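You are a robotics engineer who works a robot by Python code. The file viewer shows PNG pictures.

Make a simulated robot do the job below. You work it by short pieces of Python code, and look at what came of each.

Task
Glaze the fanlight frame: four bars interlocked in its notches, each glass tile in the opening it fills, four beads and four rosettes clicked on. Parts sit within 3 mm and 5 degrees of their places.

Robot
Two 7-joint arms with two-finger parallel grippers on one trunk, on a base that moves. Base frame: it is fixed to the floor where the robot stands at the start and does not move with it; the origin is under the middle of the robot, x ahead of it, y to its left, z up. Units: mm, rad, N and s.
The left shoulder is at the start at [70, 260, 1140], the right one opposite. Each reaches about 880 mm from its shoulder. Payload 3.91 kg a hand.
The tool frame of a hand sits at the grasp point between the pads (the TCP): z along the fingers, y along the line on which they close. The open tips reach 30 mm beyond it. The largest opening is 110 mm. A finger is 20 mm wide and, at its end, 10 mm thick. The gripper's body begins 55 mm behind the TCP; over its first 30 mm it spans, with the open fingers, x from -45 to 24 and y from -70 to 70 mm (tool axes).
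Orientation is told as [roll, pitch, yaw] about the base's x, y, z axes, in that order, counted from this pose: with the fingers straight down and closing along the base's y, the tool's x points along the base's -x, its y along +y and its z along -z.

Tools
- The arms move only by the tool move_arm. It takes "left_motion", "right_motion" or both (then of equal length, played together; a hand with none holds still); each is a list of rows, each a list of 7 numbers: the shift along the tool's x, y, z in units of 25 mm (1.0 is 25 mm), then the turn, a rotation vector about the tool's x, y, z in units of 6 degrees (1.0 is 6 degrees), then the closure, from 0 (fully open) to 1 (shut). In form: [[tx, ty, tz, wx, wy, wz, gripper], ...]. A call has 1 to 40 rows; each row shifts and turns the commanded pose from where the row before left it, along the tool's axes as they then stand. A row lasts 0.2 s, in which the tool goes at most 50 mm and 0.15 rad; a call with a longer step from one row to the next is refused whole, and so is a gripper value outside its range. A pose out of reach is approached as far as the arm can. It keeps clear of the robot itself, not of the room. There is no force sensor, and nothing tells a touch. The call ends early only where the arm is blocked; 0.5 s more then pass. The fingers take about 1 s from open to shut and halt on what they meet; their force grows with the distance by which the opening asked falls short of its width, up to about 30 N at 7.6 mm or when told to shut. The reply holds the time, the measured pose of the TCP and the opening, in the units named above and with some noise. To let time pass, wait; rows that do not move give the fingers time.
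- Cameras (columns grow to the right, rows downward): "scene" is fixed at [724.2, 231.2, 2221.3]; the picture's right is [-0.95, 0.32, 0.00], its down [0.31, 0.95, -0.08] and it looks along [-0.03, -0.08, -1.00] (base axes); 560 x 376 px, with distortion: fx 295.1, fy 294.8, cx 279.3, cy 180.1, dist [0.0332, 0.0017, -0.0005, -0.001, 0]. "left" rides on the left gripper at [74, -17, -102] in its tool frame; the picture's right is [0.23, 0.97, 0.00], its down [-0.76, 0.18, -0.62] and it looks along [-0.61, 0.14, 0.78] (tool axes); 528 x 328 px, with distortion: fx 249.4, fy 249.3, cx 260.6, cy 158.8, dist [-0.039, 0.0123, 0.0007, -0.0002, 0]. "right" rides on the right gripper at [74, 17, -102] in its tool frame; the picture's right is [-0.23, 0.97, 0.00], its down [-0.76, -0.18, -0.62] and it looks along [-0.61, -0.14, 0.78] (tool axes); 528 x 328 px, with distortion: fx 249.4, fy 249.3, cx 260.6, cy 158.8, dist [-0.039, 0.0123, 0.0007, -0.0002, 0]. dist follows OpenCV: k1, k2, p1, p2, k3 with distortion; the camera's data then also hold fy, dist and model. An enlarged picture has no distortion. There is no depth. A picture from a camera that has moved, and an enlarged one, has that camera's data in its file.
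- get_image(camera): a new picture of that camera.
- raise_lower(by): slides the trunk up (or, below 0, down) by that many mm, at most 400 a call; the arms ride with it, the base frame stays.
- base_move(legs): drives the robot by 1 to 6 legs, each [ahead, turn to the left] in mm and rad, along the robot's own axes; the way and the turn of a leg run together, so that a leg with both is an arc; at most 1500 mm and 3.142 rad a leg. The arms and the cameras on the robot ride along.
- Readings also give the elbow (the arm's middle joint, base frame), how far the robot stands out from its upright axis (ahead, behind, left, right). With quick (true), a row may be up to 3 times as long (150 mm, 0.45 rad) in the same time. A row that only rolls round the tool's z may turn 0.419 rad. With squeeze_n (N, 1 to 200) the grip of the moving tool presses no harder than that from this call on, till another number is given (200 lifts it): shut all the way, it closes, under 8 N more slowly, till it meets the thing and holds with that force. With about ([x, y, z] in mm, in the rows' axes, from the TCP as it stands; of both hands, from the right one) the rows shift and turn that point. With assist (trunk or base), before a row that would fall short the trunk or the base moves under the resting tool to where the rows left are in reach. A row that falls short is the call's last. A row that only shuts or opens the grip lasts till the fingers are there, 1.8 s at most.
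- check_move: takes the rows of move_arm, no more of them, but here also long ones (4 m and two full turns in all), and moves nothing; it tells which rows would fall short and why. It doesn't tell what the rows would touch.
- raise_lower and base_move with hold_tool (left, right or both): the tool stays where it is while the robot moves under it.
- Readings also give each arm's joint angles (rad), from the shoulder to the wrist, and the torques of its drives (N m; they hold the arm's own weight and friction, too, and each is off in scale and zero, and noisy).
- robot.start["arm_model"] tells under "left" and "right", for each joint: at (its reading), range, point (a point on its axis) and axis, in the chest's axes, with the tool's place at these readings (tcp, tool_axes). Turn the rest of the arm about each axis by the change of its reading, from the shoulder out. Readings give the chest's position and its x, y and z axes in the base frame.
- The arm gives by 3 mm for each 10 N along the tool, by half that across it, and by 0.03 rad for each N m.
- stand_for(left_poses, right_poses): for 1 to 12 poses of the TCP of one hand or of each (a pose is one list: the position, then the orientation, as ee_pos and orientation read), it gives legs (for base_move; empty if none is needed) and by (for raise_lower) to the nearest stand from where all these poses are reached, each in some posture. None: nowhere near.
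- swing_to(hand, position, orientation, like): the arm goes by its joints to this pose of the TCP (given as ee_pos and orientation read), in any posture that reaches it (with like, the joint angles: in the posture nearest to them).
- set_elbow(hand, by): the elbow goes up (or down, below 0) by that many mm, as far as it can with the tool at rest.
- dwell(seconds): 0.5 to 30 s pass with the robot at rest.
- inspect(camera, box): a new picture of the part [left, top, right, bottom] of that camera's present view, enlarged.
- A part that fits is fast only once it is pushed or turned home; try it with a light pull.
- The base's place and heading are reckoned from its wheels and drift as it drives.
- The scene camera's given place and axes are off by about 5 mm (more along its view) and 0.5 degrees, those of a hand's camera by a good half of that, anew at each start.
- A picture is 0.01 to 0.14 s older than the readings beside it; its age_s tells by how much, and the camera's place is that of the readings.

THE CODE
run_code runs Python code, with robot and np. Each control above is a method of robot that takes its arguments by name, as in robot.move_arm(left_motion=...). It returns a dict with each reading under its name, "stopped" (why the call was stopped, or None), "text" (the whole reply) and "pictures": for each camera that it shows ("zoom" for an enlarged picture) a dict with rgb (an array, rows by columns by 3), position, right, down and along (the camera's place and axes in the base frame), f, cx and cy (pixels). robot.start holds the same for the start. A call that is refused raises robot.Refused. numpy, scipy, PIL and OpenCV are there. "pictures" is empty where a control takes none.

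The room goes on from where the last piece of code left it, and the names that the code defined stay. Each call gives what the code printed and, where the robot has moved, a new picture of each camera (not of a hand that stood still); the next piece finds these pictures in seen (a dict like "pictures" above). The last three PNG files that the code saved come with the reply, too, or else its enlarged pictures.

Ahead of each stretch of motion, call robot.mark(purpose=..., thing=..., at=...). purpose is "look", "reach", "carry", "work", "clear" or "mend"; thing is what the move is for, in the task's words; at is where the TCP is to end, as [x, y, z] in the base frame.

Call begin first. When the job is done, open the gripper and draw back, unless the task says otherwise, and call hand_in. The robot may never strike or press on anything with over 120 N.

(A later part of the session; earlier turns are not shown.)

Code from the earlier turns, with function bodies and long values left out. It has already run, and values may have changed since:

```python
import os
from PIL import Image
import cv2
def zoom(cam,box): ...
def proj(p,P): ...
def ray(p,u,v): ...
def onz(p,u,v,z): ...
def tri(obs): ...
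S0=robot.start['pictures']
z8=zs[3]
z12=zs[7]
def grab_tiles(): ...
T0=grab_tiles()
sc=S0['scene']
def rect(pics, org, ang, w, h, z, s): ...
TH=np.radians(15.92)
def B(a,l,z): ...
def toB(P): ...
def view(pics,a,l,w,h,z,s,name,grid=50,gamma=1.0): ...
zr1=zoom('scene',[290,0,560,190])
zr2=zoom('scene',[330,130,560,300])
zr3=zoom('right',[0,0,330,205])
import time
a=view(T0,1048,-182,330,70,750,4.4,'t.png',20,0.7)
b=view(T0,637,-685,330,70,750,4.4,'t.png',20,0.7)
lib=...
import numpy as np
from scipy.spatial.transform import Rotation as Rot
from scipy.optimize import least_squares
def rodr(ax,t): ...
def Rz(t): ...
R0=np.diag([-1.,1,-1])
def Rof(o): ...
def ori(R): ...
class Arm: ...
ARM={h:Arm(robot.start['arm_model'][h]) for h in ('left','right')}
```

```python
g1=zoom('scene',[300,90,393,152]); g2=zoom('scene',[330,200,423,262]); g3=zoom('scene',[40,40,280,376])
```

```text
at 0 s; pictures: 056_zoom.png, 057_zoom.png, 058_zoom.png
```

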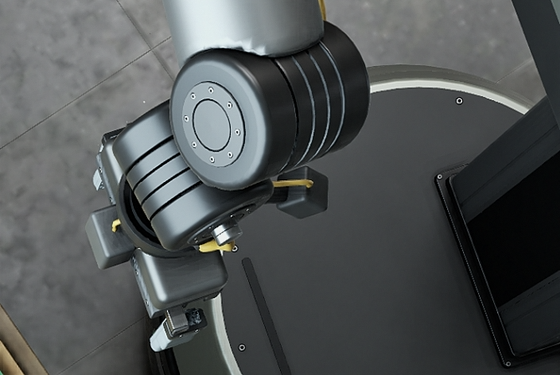

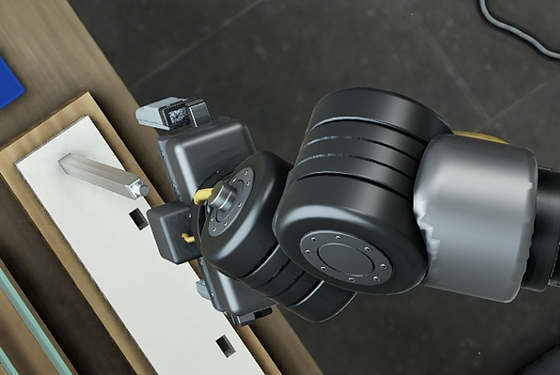

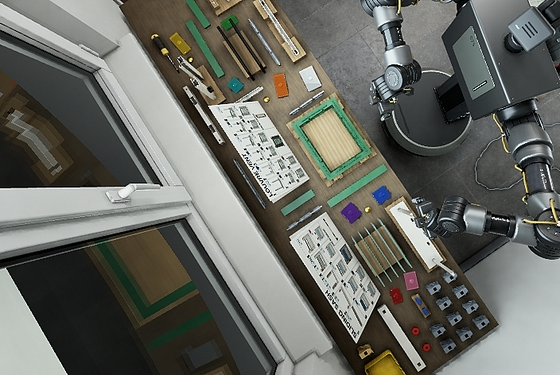

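```python
def gview(p,tcp,dz,name):
    im=np.ascontiguousarray(rect([p],tcp,-np.pi/2,260,260,tcp[2]+dz,3)); 
    for g in range(-120,121,20):
        for g2_ in range(-120,121,20): cv2.circle(im,(390+3*g,390+3*g2_),2 if (g or g2_) else 5,(255,0,255),-1)
    return im
st=robot.start
Image.fromarray(np.hstack([gview(g2,st['left_ee_pos'],100,''),gview(g1,st['right_ee_pos'],100,'')])).save('g.png')
f1=zoom('right',[60,60,220,240]); f2=zoom('right',[340,60,520,220])
Image.fromarray(np.hstack([f1['rgb'],f2['rgb']])).resize((1584,492)).save('g2.png')
print(f1['f'],f1['cx'],f1['cy'],f2['f'],f2['cx'],f2['cy'])
```

```text
444.1 483.2 180.6 496.2 -36.0 203.3
at 0 s; pictures: g.png, g2.png
```

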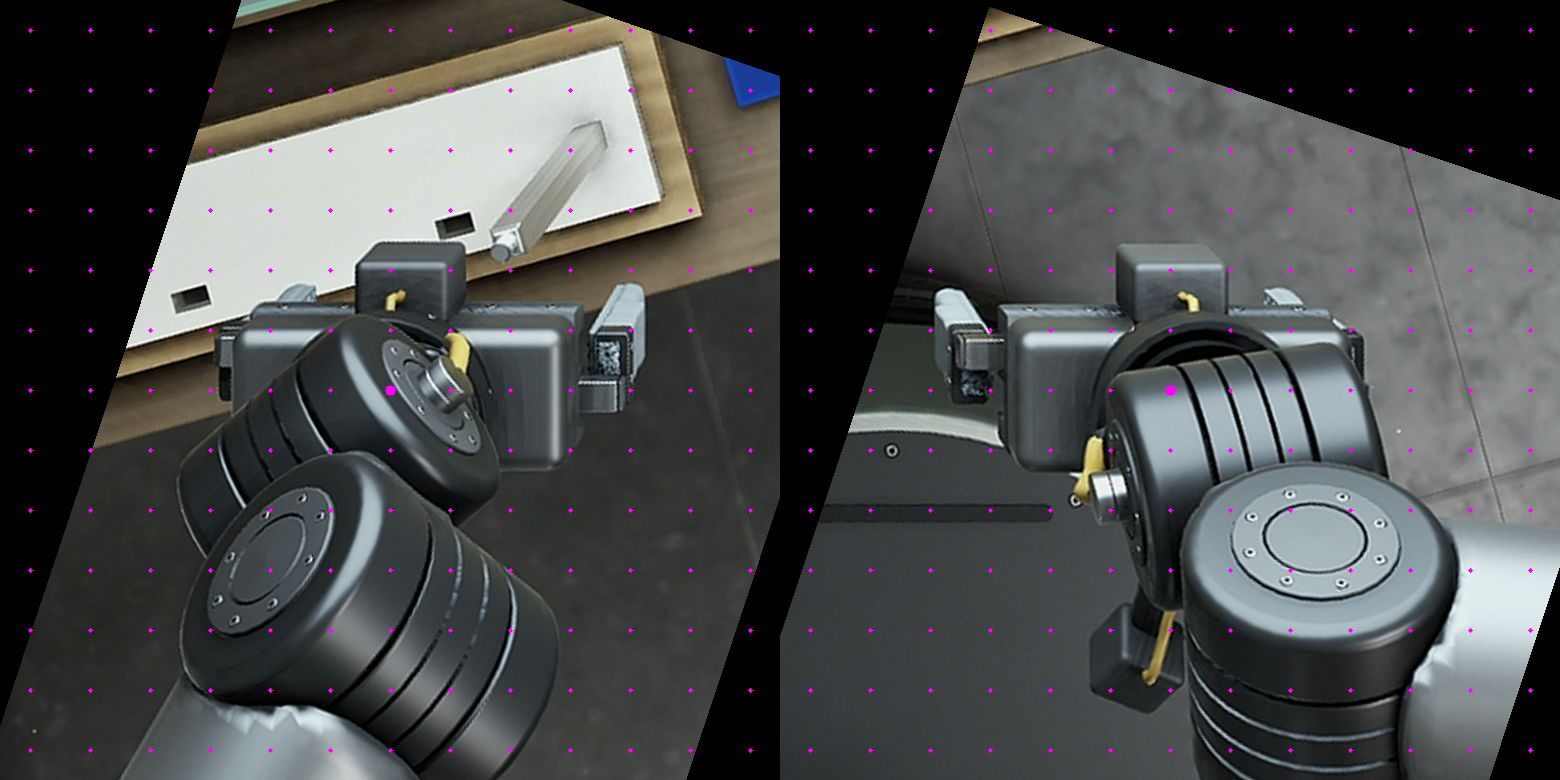

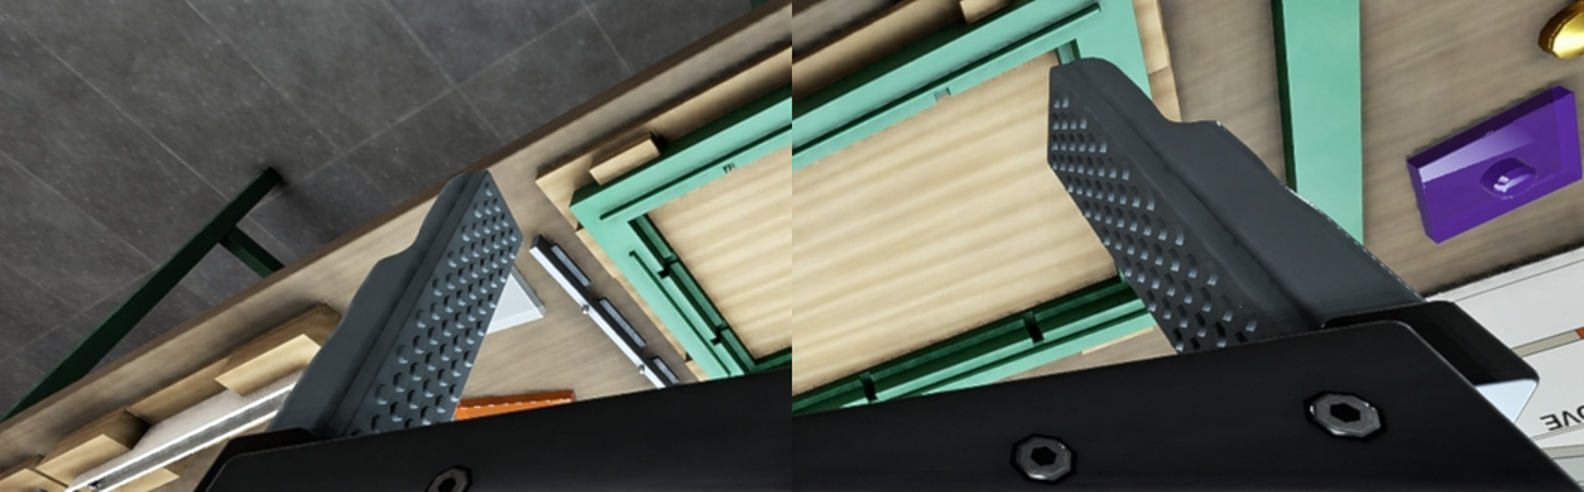

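```python
lib2=r'''
def Rv(axis,t):
    t=np.asarray(t,float);c=np.cos(t);s=np.sin(t);o=np.ones_like(t);z=0*t
    M={'x':[o,z,z,z,c,-s,z,s,c],'y':[c,z,s,z,o,z,-s,z,c],'z':[c,-s,z,s,c,z,z,z,o]}[axis]
    return np.stack(M,-1).reshape(t.shape+(3,3))
def wrap(a): return (a+np.pi)%(2*np.pi)-np.pi
RNG=np.array([[-1.15192,2.96706],[-0.40143,2.56563],[-2.56563,2.56563],[0.03491,2.51327],[-1.46608,1.46608],[-2.00713,2.00713],[-3.00197,3.00197]])
SG={'left':1,'right':-1}
def fkv(h,Q):
    g=SG[h];Q=np.atleast_2d(Q);S=np.array([69.8,260.1*g,0])
    R3=Rv('y',-Q[:,0])@Rv('x',g*Q[:,1])@Rv('z',g*Q[:,2]); E=S+R3@np.array([31,0,-378.4])
    R4=R3@Rv('y',-Q[:,3]); W5=E+R4@np.array([-31,0,-232.])
    R5=R4@Rv('x',g*Q[:,4]); W6=W5+R5@np.array([0,0,-77.6])
    R6=R5@Rv('y',-Q[:,5]); R7=R6@Rv('z',g*Q[:,6])
    return dict(S=S,E=E,W5=W5,W6=W6,R3=R3,R4=R4,R5=R5,R6=R6,R=R7@R0,p=W6+R7@np.array([0,0,-190.]))
def ikall(h,p,R,n=121):
    g=SG[h];S=np.array([69.8,260.1*g,0]);R7=R@R0
    W6=p+R7@np.array([0,0,190.]); s=R7.T@(S-W6); D2=s@s
    j5=np.linspace(-1.46,1.46,n);c5=np.cos(j5);L=77.6;U=378.4;F=232.;o=31.
    k=F+L*c5
    A=2*(o*U+k*o);Bc=2*(-o*o+k*U);C=D2-(o*o+F*F+L*L+2*L*F*c5+o*o+U*U)
    r=C/np.hypot(A,Bc);ok=abs(r)<=1
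    j5=j5[ok]; j4=np.arctan2(A,Bc)[ok]+np.arccos(r[ok])
    X=o-o*np.cos(j4)+U*np.sin(j4);Z=F+o*np.sin(j4)+U*np.cos(j4)
    v=np.einsum('nij,nj->ni',Rv('x',-g*j5),np.stack([X,0*X,Z],-1))+[0,0,L]
    rr=s[2]/np.hypot(v[:,0],v[:,2]);ok=abs(rr)<=1
    j5,j4,v,rr=j5[ok],j4[ok],v[ok],rr[ok];out=[]
    for sg in (1,-1):
        j6=wrap(np.arctan2(-v[:,0],v[:,2])+sg*np.arccos(rr))
        w=np.einsum('nij,nj->ni',Rv('y',j6),v)
        j7=g*wrap(np.arctan2(w[:,1],w[:,0])-np.arctan2(s[1],s[0]))
        R3=R7@np.transpose(Rv('y',-j4)@Rv('x',g*j5)@Rv('y',-j6)@Rv('z',g*j7),(0,2,1))
        b=np.arcsin(np.clip(-R3[:,1,2],-1,1));a=np.arctan2(R3[:,0,2],R3[:,2,2]);c=np.arctan2(R3[:,1,0],R3[:,1,1])
        for a_,b_,c_ in ((a,b,c),(a+np.pi,np.pi-b,c+np.pi)):
            out.append(np.stack([wrap(-a_-0.9)+0.9,wrap(g*b_-1)+1,wrap(g*c_),j4,j5,j6,j7],-1))
    Q=np.vstack(out); return Q[((Q>=RNG[:,0])&(Q<=RNG[:,1])).all(1)]
def jmargin(Q): return np.minimum(Q-RNG[:,0],RNG[:,1]-Q).min(-1)
def boxpts(x,y,z,n=(3,5,3)):
    return np.array([[a,b,c] for a in np.linspace(*x,n[0]) for b in np.linspace(*y,n[1]) for c in np.linspace(*z,n[2])])
def handpts(h,w):
    g=SG[h]
    return np.vstack([boxpts((-24,24),(-57,57),(-120,-55),(3,7,4)),boxpts((-48,-24),(-17,17),(-105,-58),(2,2,3)),boxpts((58,100),(-17*g-18,-17*g+18),(-125,-90),(3,3,2))]+
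      [boxpts((-10,10),(k*(w/2),k*(w/2+16)),(-55,-5),(2,2,4)) for k in (1,-1)])
OBS={}
def obox(name,a,l,z): OBS[name]=(np.array([np.mean(a),np.mean(l),np.mean(z)]),np.eye(3),abs(np.array([np.diff(a)[0],np.diff(l)[0],np.diff(z)[0]]))/2)
def osheet(name,a0,a1,l,z0,z1):
    t=np.arctan2(a1-a0,z1-z0); OBS[name]=(np.array([(a0+a1)/2,np.mean(l),(z0+z1)/2]),Rv('y',t),np.array([3,abs(l[1]-l[0])/2,np.hypot(a1-a0,z1-z0)/2]))
def sdf(P,o):
    d=abs((P-o[0])@o[1])-o[2]; return np.linalg.norm(np.maximum(d,0),axis=-1)+np.minimum(d.max(-1),0)
def armsph(h,Q):
    f=fkv(h,Q);S=f['S'];E=f['E'];W5=f['W5'];W6=f['W6'];pts=[];r=[]
    E0=E-f['R4'][:,:,0]*31
    for t in (0.45,0.6,0.75): pts.append(S+(E-S)*t);r.append(58)
    pts.append(E);r.append(80)
    for t in (0.25,0.45,0.65,0.8): pts.append(E0+(W5-E0)*t);r.append(48)
    for k in (-18,18): pts.append(W5+f['R4'][:,:,0]*k);r.append(53)
    for k in (-20,20): pts.append(W6+f['R5'][:,:,1]*k);r.append(50)
    pts.append(W6+f['R'][:,:,2]*50);r.append(40)
    return np.stack(pts,1),np.array(r,float)
TRUNK=(np.array([25.,0,0]),np.eye(3),np.array([150.,172,170]))
def c2b(st,P): return P@Rz(st[2]).T+np.array([st[0],st[1],st[3]])
def b2c(st,P): return (P-np.array([st[0],st[1],st[3]]))@Rz(st[2])
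def clear_arm(h,st,Q,names=False):
    P,r=armsph(h,Q);Pb=c2b(st,P)
    d=np.stack([(sdf(Pb,o)-r).min(1) for o in OBS.values()]+[(sdf(P,TRUNK)-r).min(1)+10],1)
    if names: return d.min(1),[(list(OBS)+['trunk'])[i] for i in d.argmin(1)]
    return d.min(1)
def clear_hand(h,p,R,w,extra=None):
    P=handpts(h,w)
    if extra is not None: P=np.vstack([P,extra])
    P=P@R.T+p
    d={k:sdf(P,o).min() for k,o in OBS.items() if k!='table'};k=min(d,key=d.get);return round(d[k],1),k
def tool(yaw,lean=0,side=0):
    # bench frame; yaw in deg (0: camera toward the robot); lean>0: hand leans toward its camera side; side: about tool x
    return Rz(np.radians(yaw))@R0@Rv('y',np.radians(-lean))@Rv('x',np.radians(side))
def bestpost(h,st,p,R,n=61):
    Q=ikall(h,b2c(st,np.array(p,float)),Rz(-st[2])@R,n)
    if len(Q)==0: return -999,None
    s=np.minimum(clear_arm(h,st,Q),jmargin(Q)*200); i=s.argmax(); return s[i],Q[i]
'''
open('lib2.py','w').write(lib2); exec(lib2)
obox('table',(492,1113),(-1190,925),(705,740))
osheet('LV',815,967,(-52,-472),742,1006); osheet('SS',838,991,(112,535),742,1006)
obox('LVb',(815,1010),(-50,-472),(740,744)); obox('SSb',(838,1032),(110,535),(740,744))
obox('post1',(560,576),(537,553),(740,992)); obox('post2',(560,576),(276,292),(740,992))
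obox('lbase',(520,620),(245,578),(740,775))
obox('slats',(660,815),(260,497),(740,820))
obox('plates',(705,781),(-561,-808),(740,857))
obox('prof1',(960,985),(-585,-620),(740,957)); obox('prof2',(960,990),(-690,-728),(740,957))
obox('cradle',(510,580),(-520,-865),(740,800)); obox('tray',(510,748),(-903,-1150),(740,805))
obox('rail',(1035,1062),(-393,-705),(740,780))
obox('sill',(1100,1400),(-1070,600),(820,860)); obox('wall',(1250,1400),(-2000,2000),(0,2500)); obox('wallL',(-2000,1400),(975,1100),(0,2500))
for h in ARM:
    q=np.array(robot.start[h+'_joint angles']); f=fkv(h,q); print(f['p'],ARM[h].fk(q)[0])
    Q=ikall(h,f['p'][0],f['R'][0]); ff=fkv(h,Q); print(len(Q),abs(ff['p']-f['p']).max(),abs(Q-q).max(1).min())
print(tool(0,20)[:,2])
for st in ([215,-30,np.radians(-60),1140],[215,-30,np.radians(-75),1140],[330,-440,np.radians(-20),1140],[247,96,np.radians(-45),1140]):
  for l in (-100,-182):
    for yaw in (90,-90):
        print(st[:2],round(np.degrees(st[2])),l,yaw,[round(bestpost('left',st[:3]+[z],[1047,l,776],tool(yaw))[0]) for z in (1000,1070,1140,1210,1280)])
```

```text
[[ 449.82  445.51 -119.24]] [ 449.85  445.32 -119.04]
92 5.115907697472721e-13 0.0028549733796542354
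[[ 456.33    4.39 -126.22]] [ 456.34    4.24 -126.03]
53 5.258016244624741e-13 0.0043333333333333
[ 0.34  0.   -0.94]
[215, -30] -60 -100 90 [-1, 6, 11, 16, -23]
[215, -30] -60 -100 -90 [-1, 6, 11, 16, -23]
[215, -30] -60 -182 90 [-5, 2, 7, -29, -32]
[215, -30] -60 -182 -90 [-5, 2, 6, -29, -32]
[215, -30] -75 -100 90 [2, 9, 15, 19, 20]
[215, -30] -75 -100 -90 [2, 9, 15, 19, 20]
[215, -30] -75 -182 90 [0, 7, 12, 17, -14]
[215, -30] -75 -182 -90 [0, 7, 12, 17, -14]
[330, -440] -20 -100 90 [1, 8, 14, 19, 16]
[330, -440] -20 -100 -90 [1, 8, 14, 19, 16]
[330, -440] -20 -182 90 [1, 9, 15, 19, 21]
[330, -440] -20 -182 -90 [1, 9, 15, 19, 21]
[247, 96] -45 -100 90 [12, 10, -7, -999, -999]
[247, 96] -45 -100 -90 [16, 10, -7, -999, -999]
[247, 96] -45 -182 90 [-999, -999, -999, -999, -999]
[247, 96] -45 -182 -90 [-999, -999, -999, -999, -999]
at 0 s; pictures: none, as the robot has not moved
```

```python
s1=zoom('scene',[170,290,300,376]); s2=zoom('scene',[10,20,160,130]); s3=zoom('left',[330,120,528,328])
```

```text
at 0 s; pictures: 061_zoom.png, 062_zoom.png, 063_zoom.png
```

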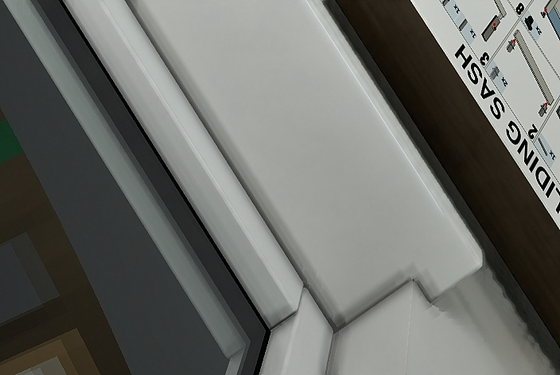

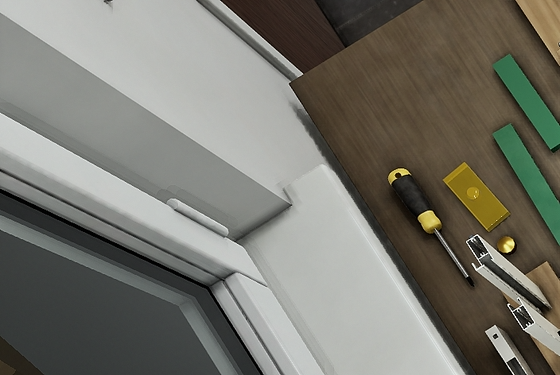

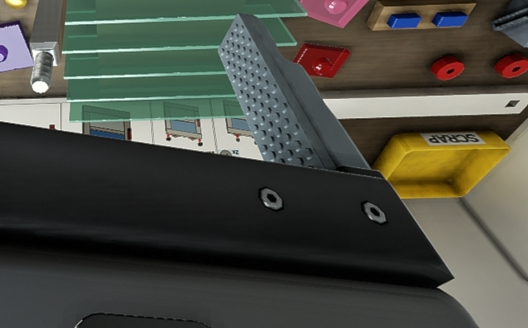

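```python
print(toB(onz(s2,345,46,0)),toB(onz(s2,317,2,0)))
for z in (700,750,800,850,900,950):
    print(z,toB(onz(s1,413,280,z)),toB(onz(s1,482,260,z)),toB(onz(s1,334,332,z)),toB(onz(s2,291,205,z)))
print(toB(onz(s3,390,135,740)),toB(onz(s3,460,200,740)),toB(onz(s3,528,275,740)))
```

```text
[ 1119.83 -1829.53     0.  ] [ 1117.58 -1956.04     0.  ]
700 [1221.89  585.89  700.  ] [1145.    612.06  700.  ] [1327.16  582.12  700.  ] [ 1209.99 -1073.02   700.  ]
750 [1206.71  567.42  750.  ] [1132.34  592.73  750.  ] [1308.52  563.77  750.  ] [ 1195.19 -1036.98   750.  ]
800 [1191.52  548.94  800.  ] [1119.68  573.39  800.  ] [1289.87  545.41  800.  ] [ 1180.4  -1000.93   800.  ]
850 [1176.33  530.46  850.  ] [1107.02  554.05  850.  ] [1271.23  527.06  850.  ] [1165.6  -964.89  850.  ]
900 [1161.15  511.98  900.  ] [1094.36  534.71  900.  ] [1252.58  508.7   900.  ] [1150.81 -928.84  900.  ]
950 [1145.96  493.5   950.  ] [1081.71  515.37  950.  ] [1233.93  490.35  950.  ] [1136.01 -892.8   950.  ]
[944.84 734.42 740.  ] [1130.75  936.2   740.  ] [1456.45 1261.88  740.  ]
at 0 s; pictures: none, as the robot has not moved
```

```python
t0=time.time()
rs=[robot.get_image(camera='right') for i in range(6)]
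print(time.time()-t0); print(rs[0].keys()); print(rs[0]['text'])
np.set_printoptions(precision=4,suppress=True,linewidth=160)
for r in rs:
    p=r['pictures']['right']; print(p['position'],p['along'],p['right'],p['age_s'],r.get('right_ee_pos'),r.get('time'))
t0=time.time()
for i in range(3):
    r=robot.inspect(camera='right',box=[200,40,376,149]); p=r['pictures']['zoom']; print(p['position'],p['along'],p['f'],p['cx'],p['cy'],p['rgb'].astype(float).mean())
print(time.time()-t0, r.keys())
```

```text
2.3103294372558594
dict_keys(['stopped', 'text', 'taken', 'pictures'])
taken
[ 383.6   22.2 1115.5] [ 0.6064 -0.1417 -0.7825] [ 0.2266  0.974  -0.0009] 0.03 None None
[ 383.6   22.2 1115.5] [ 0.6064 -0.1417 -0.7825] [ 0.2266  0.974  -0.0009] 0.03 None None
[ 383.6   22.2 1115.5] [ 0.6064 -0.1417 -0.7825] [ 0.2266  0.974  -0.0009] 0.03 None None
[ 383.6   22.2 1115.5] [ 0.6064 -0.1417 -0.7825] [ 0.2266  0.974  -0.0009] 0.03 None None
[ 383.6   22.2 1115.5] [ 0.6064 -0.1417 -0.7825] [ 0.2266  0.974  -0.0009] 0.03 None None
[ 383.6   22.2 1115.5] [ 0.6064 -0.1417 -0.7825] [ 0.2266  0.974  -0.0009] 0.03 None None
[ 383.6   22.2 1115.5] [ 0.6064 -0.1417 -0.7825] 737.6 181.1 357.4 125.04416112342942
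[ 383.6   22.2 1115.5] [ 0.6064 -0.1417 -0.7825] 737.6 181.1 357.4 126.9223080654102
[ 383.6   22.2 1115.5] [ 0.6064 -0.1417 -0.7825] 737.6 181.1 357.4 113.54267907735895
0.9765853881835938 dict_keys(['stopped', 'text', '2.96 times; it has an f, cx and cy of its own', 'pictures'])
at 0 s; pictures: 070_zoom.png, 071_zoom.png, 072_zoom.png
```

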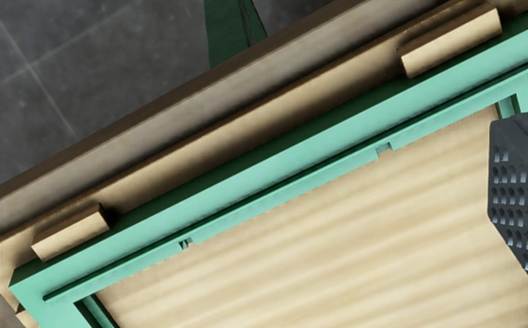

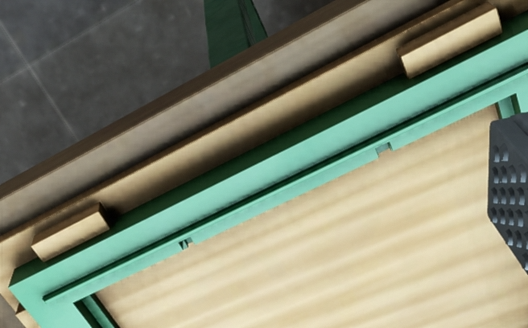

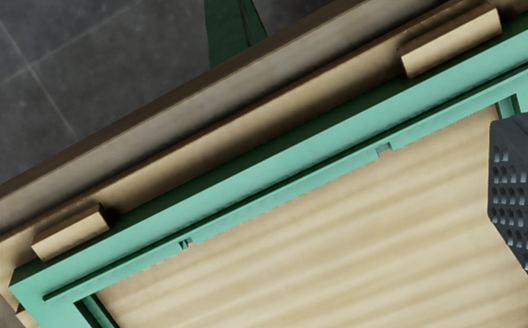

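```python
def tiles(cam,box=(0,0,528,240),zf=3):
    W,H=(560,376) if cam=='scene' else (528,328)
    w,h=int(W/zf),int(H/zf)
    nx=max(1,int(np.ceil((box[2]-box[0]-w)/(w*0.85)))+1); ny=max(1,int(np.ceil((box[3]-box[1]-h)/(h*0.85)))+1)
    xs=np.linspace(box[0],box[2]-w,nx) if nx>1 else [(box[0]+box[2]-w)/2]; ys=np.linspace(box[1],box[3]-h,ny) if ny>1 else [(box[1]+box[3]-h)/2]
    out=[]
    for y in ys:
        for x in xs:
            x=int(np.clip(x,0,W-w));y_=int(np.clip(y,0,H-h)); out.append(zoom(cam,[x,y_,x+w,y_+h]))
    return out
TR0=tiles('right',(100,0,528,220),4); TL0=tiles('left',(0,0,528,220),4)
a=zoom('left',[0,135,88,189]); b=zoom('right',[195,120,283,174]); c=zoom('right',[250,150,338,204]); d=zoom('right',[175,140,263,194]); e=zoom('left',[150,40,238,94]); f=zoom('left',[165,100,253,154])
Image.fromarray(np.vstack([np.hstack([x['rgb'] for x in (a,b,c)]),np.hstack([x['rgb'] for x in (d,e,f)])])).save('v.png')
```

```text
at 0 s; pictures: v.png
```

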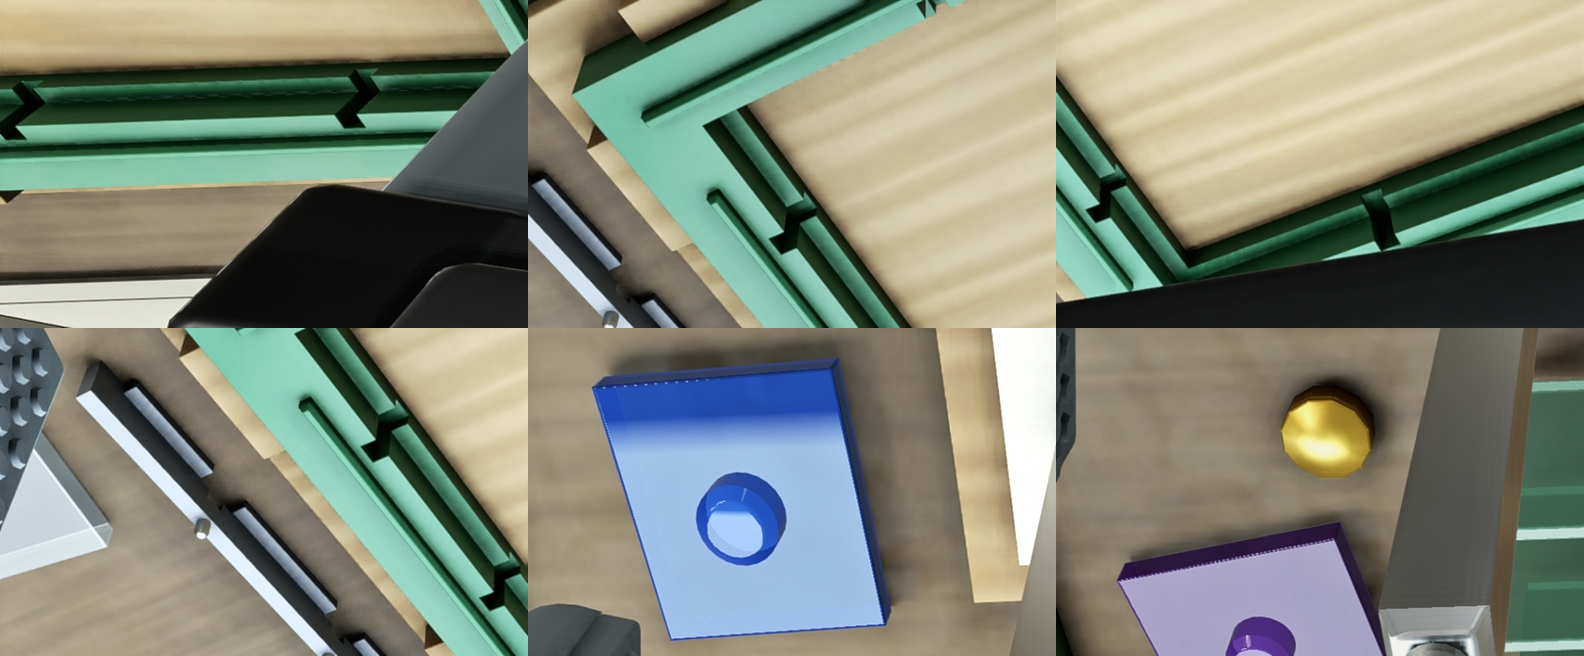

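```python
np.set_printoptions(precision=1,suppress=True,linewidth=160)
def sray(a_,l_,z): 
    P=B(a_,l_,z); uv=proj(T0[0],P); return (T0[0],*uv)
def f0(x,y): return sray(636+(522-y)/3.6,-170+(756-x)/3.6,770)
def T(*o):
    X,e=tri(o); return toB(X),np.round(e,1)
print('outer top corner',T((b,44,93),f0(1187,924)))
print('rebate corner',T((b,175,125),f0(1094,831)))
print('rib end',T((b,116,118),f0(1139,876)))
print('notch top',T((b,241,240),f0(1115,673)))
print('barD near top',T((d,76,70),f0(1362,846)))
print('barD pin top',T((d,202,203),f0(1353,632)))
print('barD flange',T((d,137,59),f0(1311,799)))
def vert(p,top,bot,z):
    P=onz(p,*top,z); zs=np.linspace(z-40,z,401); Q=np.c_[np.tile(P[:2],(401,1)),zs]; e=np.linalg.norm(proj(p,Q)-bot,axis=1); return round(z-zs[e.argmin()],1),round(e.min(),1)
print('frame thick',vert(b,(44,93),(58,58),770))
print('bar height',vert(d,(94,62),(104,32),750))
print('rebate depth',vert(a,(348,104),(356,84),770))
print('tile thick',vert(e,(309,45),(308,31),750),vert(f,(278,211),(281,196),750))
print('ledge', toB(onz(b,191,122,760)), toB(onz(b,206,109,760)))
```

```text
outer top corner (array([ 525.9, -286.5,  763.1]), array([5.3, 5.3]))
rebate corner (array([ 551.8, -259.5,  765.8]), array([5.6, 5.6]))
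rib end (array([ 540.1, -271.4,  768.7]), array([5.8, 5.8]))
notch top (array([ 595.7, -265.2,  766.8]), array([5.5, 5.5]))
barD near top (array([ 546.2, -338.6,  750.8]), array([5.4, 5.4]))
barD pin top (array([ 606.6, -334.5,  755.5]), array([5.4, 5.4]))
barD flange (array([ 557.7, -326.8,  739.6]), array([5.3, 5.3]))
frame thick (np.float64(18.5), np.float64(2.0))
bar height (np.float64(15.5), np.float64(1.2))
rebate depth (np.float64(6.9), np.float64(9.3))
tile thick (np.float64(8.1), np.float64(8.8)) (np.float64(8.1), np.float64(1.2))
ledge [ 557.7 -252.1  760. ] [ 556.  -245.9  760. ]
at 0 s; pictures: none, as the robot has not moved
```

```python
lib3=r'''
import cv2,itertools
from scipy.ndimage import map_coordinates
from PIL import Image
RB=Rz(-TH)   # base -> bench
PAR={};PRI={};OBJ={};SHOTS=[]
def par(n,v,s): PAR[n]=float(v);PRI[n]=(float(v),s)
def par6(n,st,sr):
    for i in range(6): par(n+str(i),0,st if i<3 else sr)
def get6(P,n): return np.array([P[n+str(i)] for i in range(6)])
def expm(w):
    t=np.sqrt(w@w); return np.eye(3) if t<1e-12 else rodr(w/t,t)
def standT(P,k):
    if k is None or k==0: return np.zeros(3),np.eye(3)
    v=get6(P,'st%d_'%k);R=expm(v[3:]);c=np.array([636.,-140,766]); return c-R@c+v[:3],R
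def shotT(P,s):
    # correction odometry -> world for this shot
    t,R=standT(P,s['stand'])
    if s['cam']!='scene':
        v=get6(P,'sh%d_'%s['id']);Q=expm(v[3:]);c=s['tp']; t=t+R@(c-Q@c+v[:3]);R=R@Q
    return t,R
def campose(P,s):
    m=get6(P,s['cam']+'_');t=s['t']+s['R']@m[:3];R=s['R']@expm(m[3:]);T,Q=shotT(P,s)
    return Q@t+T,Q@R
def toolpose(P,s):
    T,Q=shotT(P,s);return Q@s['tp']+T,Q@s['tR']
def objpose(P,s,o):
    k=s['state'][o]
    if k[0]=='free':
        n=k[1];return np.array([P[n+'a'],P[n+'l'],P['zt']+P[n+'z']]),Rz(P[n+'y'])
    if k[0]=='in':
        t,R=objpose(P,s,'F');v=get6(P,k[1]);return t+R@(k[2]+v[:3]),R@expm(v[3:])@k[3]
    if k[0]=='held':
        t,R=toolpose(P,k[4] if (k[4] is not None and k[4]['cam']!=s['cam']) else s);v=get6(P,k[1]);return t+R@(k[2]+v[:3]),R@expm(v[3:])@k[3]
EIDX=[]
for ax in range(3):
    o=[i for i in range(3) if i!=ax]
    for b0,b1 in itertools.product((0,1),(0,1)):
        e=np.zeros((2,3),int)
        for k in (0,1): e[k,ax]=2*ax+k;e[k,o[0]]=2*o[0]+b0;e[k,o[1]]=2*o[1]+b1
        EIDX.append(e)
EIDX=np.array(EIDX)
def edges_local(P,o):
    b=np.array(OBJ[o](P),float); return b[:,EIDX].reshape(-1,2,3)
def gripboxes(w): return np.array([[-27,27,-62,62,-125,-53],[-11.5,11.5,w/2-1,w/2+13,-60,31.5],[-11.5,11.5,-w/2-13,-w/2+1,-60,31.5],[-12,12,w/2-1,w/2+19,-60,12],[-12,12,-w/2-19,-w/2+1,-60,12],[-22,22,-w/2-22,w/2+22,-60,-44]],float)
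def cast(o,D,groups):
    best=np.full(len(D),1e9);gid=np.full(len(D),-1);nrm=np.zeros(len(D),int)
    for gi,(t,R,bx) in enumerate(groups):
        ol=(o-t)@R;Dl=D@R;Dl=np.where(abs(Dl)<1e-12,1e-12,Dl)
        for b in bx:
            t0=(b[0::2]-ol)/Dl;t1=(b[1::2]-ol)/Dl;lo=np.minimum(t0,t1);tn=lo.max(1);tf=np.maximum(t0,t1).min(1)
            m=(tn<=tf)&(tn>0)&(tn<best-1e-6);best[m]=tn[m];gid[m]=gi;nrm[m]=lo[m].argmax(1)
    return best,gid,nrm
def samples(s,objs,P=None,step=14,trim=0.6):
    P=P or PAR;t,R=campose(P,s);f=s['tiles'][0]['f'];names=list(s['state'])
    groups=[(*objpose(P,s,o),np.array(OBJ[o](P),float)) for o in names]
    if s['cam']!='scene': groups.append((*toolpose(P,s),gripboxes(s['w'])))
    groups+=[(o[0],o[1],np.array([[-o[2][0]-3,o[2][0]+3,-o[2][1]-4,o[2][1]+4,-o[2][2]-4,o[2][2]+4]])) for k,o in OBS.items() if k in('LV','SS','plates','post1','post2','slats')]
    out=[]
    for o in objs:
        if o not in s['state']: continue
        ot,oR=objpose(P,s,o);E=edges_local(P,o)@oR.T+ot;C=(E-t)@R
        for i,c in enumerate(C):
            if c[:,2].min()<20: continue
            L=np.linalg.norm(c[1]-c[0]);uv=c[:,:2]/c[:,2:]*f;px=np.linalg.norm(uv[1]-uv[0])
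            if px<7 or L<2*trim+1: continue
            n=int(np.clip(round(px/step),1,max(1,L/3)));tt=(trim+(np.arange(n)+.5)/n*(L-2*trim))/L
            X=c[0]+tt[:,None]*(c[1]-c[0]);tg=(uv[1]-uv[0])/px
            out.append(np.c_[np.full(n,names.index(o)),np.full(n,i),X[:,:2]/X[:,2:],X[:,2],np.tile(tg,(n,1)),np.full(n,min(step,px*(L-2*trim)/L/n))])
    if not out: return names,np.zeros((0,8))
    S=np.vstack(out);S=S[(abs(S[:,2])<1.15)&(abs(S[:,3])<0.8)]
    N=np.c_[-S[:,6],S[:,5]];ok=np.ones(len(S),bool)
    for k in (-0.45,0.45):
        c=S[:,2:4]+S[:,5:7]*S[:,7:8]*k/f;res=[]
        for d in (-0.3,0.3,-2.2,2.2):
            res.append(cast(t,np.c_[c+N*d/f,np.ones(len(S))]@R.T,groups))
        (d0,g0,n0),(d1,g1,n1),(d2,g2,n2),(d3,g3,n3)=res
        tol=1.0+S[:,4]/f*3
        vis=(abs(np.minimum(d0,d1)-S[:,4])<tol)&((g0==S[:,0])|(g1==S[:,0]))
        real=(g0!=g1)|(n0!=n1)|(abs(d0-d1)>tol)
        ok&=vis&real&(g0==g2)&(n0==n2)&(g1==g3)&(n1==n3)&(g0<len(names))&(g1<len(names))
    return names,S[ok]
def measure(s,objs,rmm=2.0,thr=4,step=14):
    names,S=samples(s,objs,step=step);obs={o:[] for o in objs}
    best=np.full(len(S),-1);bm=np.zeros(len(S))
    for i,p in enumerate(s['tiles']):
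        u=S[:,2]*p['f']+p['cx'];v=S[:,3]*p['f']+p['cy'];H,W=p['rgb'].shape[:2]
        m=np.minimum(np.minimum(u,W-1-u),np.minimum(v,H-1-v));m=np.where(m>9,m+p['f'],0);k=m>bm;best[k]=i;bm[k]=m[k]
    for i,p in enumerate(s['tiles']):
        idx=np.where(best==i)[0]
        if not len(idx): continue
        im=cv2.GaussianBlur(np.asarray(p['rgb']).astype(np.float32),(0,0),0.7);f=p['f']
        for j in idx:
            o,e,x,y,z,tx,ty,ln=S[j];r=max(2.5,rmm*f/z);off=np.arange(-np.ceil(r)-3,np.ceil(r)+3.01,0.5);al=np.linspace(-.45,.45,7)*ln
            U=(x*f+p['cx']-ty*off[:,None]+tx*al).astype(np.float32);V=(y*f+p['cy']+tx*off[:,None]+ty*al).astype(np.float32)
            pr=cv2.remap(im,U,V,cv2.INTER_LINEAR,borderMode=cv2.BORDER_REPLICATE).mean(1)
            g=np.sqrt(((pr[2:]-pr[:-2])**2).mean(1));of=off[1:-1]
            pk=[k for k in range(3,len(g)-3) if g[k]>=g[k-1] and g[k]>g[k+1] and abs(of[k])<=r and g[k]>thr]
            if not pk: continue
            k=max(pk,key=lambda k:g[k]**0.7*np.exp(-0.5*(of[k]/(0.7*r))**2))
            w=np.clip(g[k-3:k+4]-0.5*g[k],0,None);d=(w@of[k-3:k+4])/w.sum()
            obs[names[int(o)]].append([e,x-ty*d/f,y+tx*d/f,z,np.hypot(0.6*z/f,0.12)*(1 if g[k]>10 else 1.6),d*z/f])
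    for o in objs: s['obs'][o]=np.array(obs[o]).reshape(-1,6)
    return {o:(len(v),round(float(np.median(abs(s['obs'][o][:,5]))),2)) for o,v in obs.items() if len(v)}
class Track(dict):
    def __init__(s,d): s.d=d;s.used=set()
    def __getitem__(s,k): s.used.add(k);return s.d[k]
def res_block(P,s,o):
    ob=s['obs'][o];t,R=campose(P,s);ot,oR=objpose(P,s,o)
    C=((edges_local(P,o)[ob[:,0].astype(int)]@oR.T+ot)-t)@R
    n=np.cross(C[:,0],C[:,1]);n/=np.linalg.norm(n[:,:2],axis=1)[:,None]
    return (n[:,0]*ob[:,1]+n[:,1]*ob[:,2]+n[:,2])*ob[:,3]/ob[:,4]
EXTRA=[]
def solve(free=None,shots=None,it=6,c=2.0,verbose=True,extra=True):
    blocks=[]
    for s in (shots or SHOTS):
        for o,ob in s['obs'].items():
            if len(ob):
                cnt=np.bincount(ob[:,0].astype(int))[ob[:,0].astype(int)]
                blocks.append((lambda P,s=s,o=o:res_block(P,s,o),np.minimum(1,3./cnt),(s['id'],s['cam'],o),ob[:,4]))
    if extra: blocks+=[(fn,None,None,None) for fn in EXTRA]
    deps=[]
    for b in blocks:
        T=Track(PAR);b[0](T);deps.append([k for k in T.used if PRI[k][1]>0 and (free is None or free(k))])
    keys=sorted(set(sum(deps,[])));ix={k:i for i,k in enumerate(keys)};sig=np.array([PRI[k][1] for k in keys]);mu=np.array([PRI[k][0] for k in keys])
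    for n in range(it):
        x=np.array([PAR[k] for k in keys]);H=np.eye(len(keys));g=(x-mu)/sig
        cc=c*(3 if n==0 else 1)
        for b,dp in zip(blocks,deps):
            if not dp: continue
            r=b[0](PAR);J=np.zeros((len(r),len(dp)))
            for j,k in enumerate(dp):
                h=PRI[k][1]*1e-3;v=PAR[k];PAR[k]=v+h;J[:,j]=(b[0](PAR)-r)*1e3;PAR[k]=v
            w=b[1]/(1+(r/cc)**2) if b[1] is not None else np.ones(len(r))
            ii=[ix[k] for k in dp];H[np.ix_(ii,ii)]+=J.T@(J*w[:,None]);g[ii]+=J.T@(w*r)
        dx=-np.linalg.solve(H,g)
        for k,v in zip(keys,x+dx*sig): PAR[k]=float(v)
        if abs(dx).max()<2e-3: break
    SD.update(dict(zip(keys,np.sqrt(np.diag(np.linalg.inv(H)))*sig)))
    if verbose: print(' '.join('%s%s:%s %d/%.2f'%(b[2][1][0],b[2][0],b[2][2],len(b[1]),np.median(abs(b[0](PAR)*b[3]))) for b in blocks if b[2]))
SD={}
def show(pre):
    print(' '.join('%s=%.*f(%.*f)'%(k,4 if PRI[k][1]<0.3 else 2,PAR[k],4 if PRI[k][1]<0.3 else 2,SD.get(k,0)) for k in PAR if k.startswith(pre)))
def stitch(s,c,hw,hh,scale):
    # pinhole crop round normalised point c, scale px per unit
    X,Y=np.meshgrid((np.arange(2*hw)-hw)/scale+c[0],(np.arange(2*hh)-hh)/scale+c[1]);out=np.zeros(X.shape+(3,));ws=np.zeros(X.shape)
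    for p in s['tiles']:
        U=(X*p['f']+p['cx']).astype(np.float32);V=(Y*p['f']+p['cy']).astype(np.float32);H,W=p['rgb'].shape[:2]
        w=np.clip(np.minimum(np.minimum(U,W-1-U),np.minimum(V,H-1-V)),0,None)**2*(p['f']/1000)**8
        if w.max()>0: out+=cv2.remap(np.asarray(p['rgb']),U,V,cv2.INTER_CUBIC)*w[...,None];ws+=w
    return np.ascontiguousarray((out/np.maximum(ws,1e-9)[...,None]).clip(0,255).astype(np.uint8))
def overlay(s,X=None,half=(100,60),width=1200,objs=None,obs=False,gamma=0.8,marks=()):
    t,R=campose(PAR,s)
    if X is None: c=np.array([0,-0.17]);hw=width//2;scale=hw/1.1;hh=int(scale*0.5)
    else: C=(np.array(X,float)-t)@R;c=C[:2]/C[2];hw=width//2;scale=hw/(half[0]/C[2]);hh=int(hw*half[1]/half[0])
    im=stitch(s,c,hw,hh,scale);im=(255*(im/255.)**gamma).astype(np.uint8)
    def dot(xy,col,r=1):
        for q in (xy-c)*scale+[hw,hh]:
            if abs(q).max()<5000: cv2.circle(im,(int(round(q[0]*16)),int(round(q[1]*16))),int(r*16),col,-1,cv2.LINE_AA,4)
    if objs!=[]: dot(samples(s,objs or list(s['state']),step=10)[1][:,2:4],(255,0,0))
    if obs:
        for o,ob in s['obs'].items(): dot(ob[:,1:3],(255,255,0))
    for M in marks:
        C=(np.atleast_2d(M)-t)@R;dot(C[:,:2]/C[:,2:],(255,0,255))
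    return im
def save(name,*ims,vert=False):
    if vert:
        W=max(i.shape[1] for i in ims);im=np.vstack([np.pad(i,((0,2),(0,W-i.shape[1]),(0,0))) for i in ims])
    else:
        H=max(i.shape[0] for i in ims);im=np.hstack([np.pad(i,((0,H-i.shape[0]),(0,2),(0,0))) for i in ims])
    Image.fromarray(im).save(name)
'''
open('lib3.py','w').write(lib3); exec(lib3)
STATE={}; STAND=[0]; LAST=[robot.start]
def mkshot(cam,tl,rd=None):
    p=tl[0];rd=rd or LAST[0];R=RB@Rot.from_matrix(np.c_[p['right'],p['down'],p['along']]).as_matrix()
    s=dict(id=len(SHOTS),cam=cam,tiles=tl,t=RB@p['position'],R=R,stand=None if cam=='scene' else STAND[0],state=dict(STATE),obs={},rd=rd)
    if cam!='scene':
        s.update(tp=RB@np.array(rd[cam+'_ee_pos']),tR=RB@Rof(rd[cam+'_orientation']),w=rd[cam+'_width']); par6('sh%d_'%s['id'],0.35,0.001)
    SHOTS.append(s);return s
par6('scene_',5,0.009);par6('left_',3,0.005);par6('right_',3,0.005);par('zt',737,10)
for n,v in dict(Ha=113.5,Hl=150.5,Ra=87,Rl=124.7,Ia=80,Il=117.5,Na=92.7,Nl=130.4,nw=3.5,n1=-40,n2=32.2,m1=-49,m2=61.7,T=20,D=11,Dn=16,ra=97.7,rl=135.2,rw=1.6,rh=5,rLa=66.7,rLl=136.7).items(): par('d_'+n,v,2)
def frame_boxes(P):
    g=lambda n:P['d_'+n];Ha,Hl,Ra,Rl,Ia,Il,Na,Nl,nw,T,D,Dn=[g(n) for n in 'Ha Hl Ra Rl Ia Il Na Nl nw T D Dn'.split()];b=[]
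    ns=[g('n1')-nw,g('n1')+nw,g('n2')-nw,g('n2')+nw];ms=[g('m1')-nw,g('m1')+nw,g('m2')-nw,g('m2')+nw]
    for k in (1,-1):
        S=lambda x,y:sorted((k*x,k*y))
        b+=[S(Na,Ha)+[-Hl,Hl,-T,0],[-Ha,Ha]+S(Nl,Hl)+[-T,0],S(Ia,Na)+[-Nl,Nl,-T,-Dn],[-Na,Na]+S(Il,Nl)+[-T,-Dn]]
        for y0,y1 in ((-Nl,ms[0]),(ms[1],ms[2]),(ms[3],Nl)): b+=[S(Ra,Na)+[y0,y1,-Dn,0],S(Ia,Ra)+[y0,y1,-Dn,-D]]
        for x0,x1 in ((-Na,ns[0]),(ns[1],ns[2]),(ns[3],Na)): b+=[[x0,x1]+S(Rl,Nl)+[-Dn,0],[x0,x1]+S(Il,Rl)+[-Dn,-D]]
        b+=[S(g('ra')-g('rw'),g('ra')+g('rw'))+[-g('rLl'),g('rLl'),0,g('rh')],[-g('rLa'),g('rLa')]+S(g('rl')-g('rw'),g('rl')+g('rw'))+[0,g('rh')]]
    return b
for n,v in dict(bw=3,bh=16,fw=8,fh=4,f0=0,LL=130.2,LS=92.3,FL=117,FS=80,bn=3.5,bd=8,fg=8.5,pr=2.4,ph=7).items(): par('b_'+n,v,1.5)
def longbar(P):
    g=lambda n:P['b_'+n];w,h,n=g('bw'),g('bh'),g('bn');m1,m2=P['d_m1'],P['d_m2'];L=g('LL')
    return [[-w,w,-L,L,0,h-g('bd')],[-g('fw'),g('fw'),-g('FL'),g('FL'),g('f0'),g('fh')]]+[[-w,w,y0,y1,h-g('bd'),h] for y0,y1 in ((-L,m1-n),(m1+n,m2-n),(m2+n,L))]
def shortbar(P):
    g=lambda n:P['b_'+n];w,h,n,G=g('bw'),g('bh'),g('bn'),g('fg');m1,m2=P['d_n1'],P['d_n2'];L=g('LS');F=g('FS')
    return [[-L,L,-w,w,g('bd'),h]]+[[x0,x1,-w,w,0,g('bd')] for x0,x1 in ((-L,m1-n),(m1+n,m2-n),(m2+n,L))]+[[x0,x1,-g('fw'),g('fw'),g('f0'),g('fh')] for x0,x1 in ((-F,m1-G),(m1+G,m2-G),(m2+G,F))]
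for n,v in dict(w=16,h=12,L=151,S=80.5).items(): par('e_'+n,v,2)
par('t_h',8,2)
OBJ.update(F=frame_boxes,A=longbar,B=longbar,C=shortbar,D=shortbar)
for n in ('E1','E3'): OBJ[n]=lambda P:[[-P['e_w'],P['e_w'],-P['e_L'],P['e_L'],0,P['e_h']]]
for n in ('E2','E4'): OBJ[n]=lambda P:[[-P['e_S'],P['e_S'],-P['e_w'],P['e_w'],0,P['e_h']]]
def mktile(n,ha,hl):
    par('t_%sa'%n,ha,2);par('t_%sl'%n,hl,2);OBJ[n]=lambda P:[[-P['t_%sa'%n],P['t_%sa'%n],-P['t_%sl'%n],P['t_%sl'%n],0,P['t_h']]]
# coarse scene calibration from hand-picked points
prs=[((b,44,93),f0(1187,924)),((b,175,125),f0(1094,831)),((b,241,240),f0(1115,673)),((d,76,70),f0(1362,846)),((d,202,203),f0(1353,632))]+[((z12,*q),(z8,*p_)) for p_,q in (((460,172),(329,121)),((323,252),(351,252)),((469,32),(176,17)),((469,128),(290,84)),((504,178),(356,79)))]
def fixp(p,m):
    R=np.c_[p['right'],p['down'],p['along']];q=dict(p);q['position']=p['position']+R@m[:3];R=R@expm(m[3:]);q['right'],q['down'],q['along']=R.T;return q
def rr(m): 
    o=[]
    for h,s_ in prs:
        o1,d1=ray(*h);o2,d2=ray(fixp(s_[0],m),*s_[1:]);n=np.cross(d1,d2);o.append((o1-o2)@n/np.linalg.norm(n)/2)
    return np.r_[o,m[:3]/5,m[3:]/0.009]
m=least_squares(rr,np.zeros(6),x_scale=[5,5,5,.01,.01,.01]).x; print(m*[1,1,1,1e3,1e3,1e3],rr(m))
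for h,s_ in prs: print(toB(tri([h,(fixp(s_[0],m),*s_[1:])])[0]))
for i in range(6): PAR['scene_%d'%i]=m[i]
```

```text
[ 0.7  0.7  7.1 -5.4  1.9 -5.3] [ 0.3  0.6  0.4  0.2  0.1 -0.4 -1.4  0.2  0.2 -0.2  0.1  0.1  1.4 -0.6  0.2 -0.6]
[ 527.6 -281.3  763.6]
[ 553.5 -254.8  765.1]
[ 597.3 -260.4  766.1]
[ 547.8 -332.6  752.1]
[ 607.9 -328.8  756. ]
[597.6 194.4 762.3]
[749.5 183.2 757.9]
[512.4  89.  753.1]
[565.9 165.6 755.6]
[565.  224.  755.4]
at 0 s; pictures: none, as the robot has not moved
```

```python
sS=mkshot('scene',T0); sR=mkshot('right',TR0); sL=mkshot('left',TL0)
def fromrect(a_,l_,zp,z):
    d=sS['R'].T@(np.array([a_,l_,zp])-sS['t']);t,R=campose(PAR,sS);d=R@d;return t+d*(z-t[2])/d[2]
def m1(x,y): return 830-(y-532)/1.4,380-(x-770)/1.4,742
def m2(x,y): return 830-(y-532)/1.4,-520-(x-770)/1.4,742
def addfree(n,pos,yaw,z=0,sz=0):
    par(n+'.a',pos[0],5);par(n+'.l',pos[1],5);par(n+'.y',np.radians(yaw),0.05);par(n+'.z',z,sz);STATE[n]=('free',n+'.')
PAR['zt']=739
addfree('F',fromrect(638.8,-140.0,770,767),-0.1,28,5)
addfree('A',fromrect(1048.4,-181,750,755),-0.3);addfree('B',fromrect(638.3,-684,750,755),-0.2)
addfree('C',fromrect(930.5,80.3,750,755),0);addfree('D',fromrect(638,-334.5,770,755),180.5)
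addfree('E1',fromrect(*m1(1169.5,771),751),90-0.4);addfree('E2',fromrect(918,8.8,750,751),0)
addfree('E3',fromrect(*m2(1183,463),751),-2.3);addfree('E4',fromrect(*m2(1411,555),751),90.5)
TILES=dict(red=(21,29,m1(494,588),-10.7),blue=(32,29,m1(1037.5,861),0.7),teal=(25,29,m2(870,493),11.5),yellow=(21,51.3,m2(1300,348),7.3),white=(32,51.3,m2(638,911),-7.2),orange=(25,51.3,m2(707,731),-21),green=(21,35.3,m2(1241,688),89.7),purple=(32,35.3,m1(1053.5,644),9.6),pink=(25,35.3,m1(512,713),-22))
for n,(ha,hl,c_,y_) in TILES.items(): mktile(n,ha,hl); addfree(n,fromrect(*c_,747),y_)
for s in SHOTS: s['state']=dict(STATE)
t0=time.time();print(measure(sS,list(STATE),2.5));print(time.time()-t0)
solve(free=lambda k:'.' in k and k!='F.z')
save('v.png',overlay(sR),overlay(sL),vert=True)
```

```text
{'F': (320, 0.66), 'A': (66, 0.12), 'B': (49, 0.23), 'C': (45, 0.3), 'D': (46, 0.19), 'E1': (33, 0.15), 'E2': (31, 0.37), 'E3': (34, 0.47), 'E4': (22, 0.37), 'red': (17, 1.19), 'blue': (11, 0.21), 'teal': (22, 0.56), 'yellow': (20, 0.46), 'white': (24, 0.77), 'orange': (21, 0.38), 'green': (3, 0.16), 'purple': (18, 0.36), 'pink': (17, 0.45)}
0.4724576473236084
s0:F 320/0.57 s0:A 66/0.08 s0:B 49/0.04 s0:C 45/0.10 s0:D 46/0.28 s0:E1 33/0.09 s0:E2 31/0.16 s0:E3 34/0.03 s0:E4 22/0.13 s0:red 17/0.31 s0:blue 11/0.02 s0:teal 22/0.18 s0:yellow 20/0.13 s0:white 24/0.13 s0:orange 21/0.08 s0:green 3/0.06 s0:purple 18/0.15 s0:pink 17/0.07
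at 0 s; pictures: v.png
```

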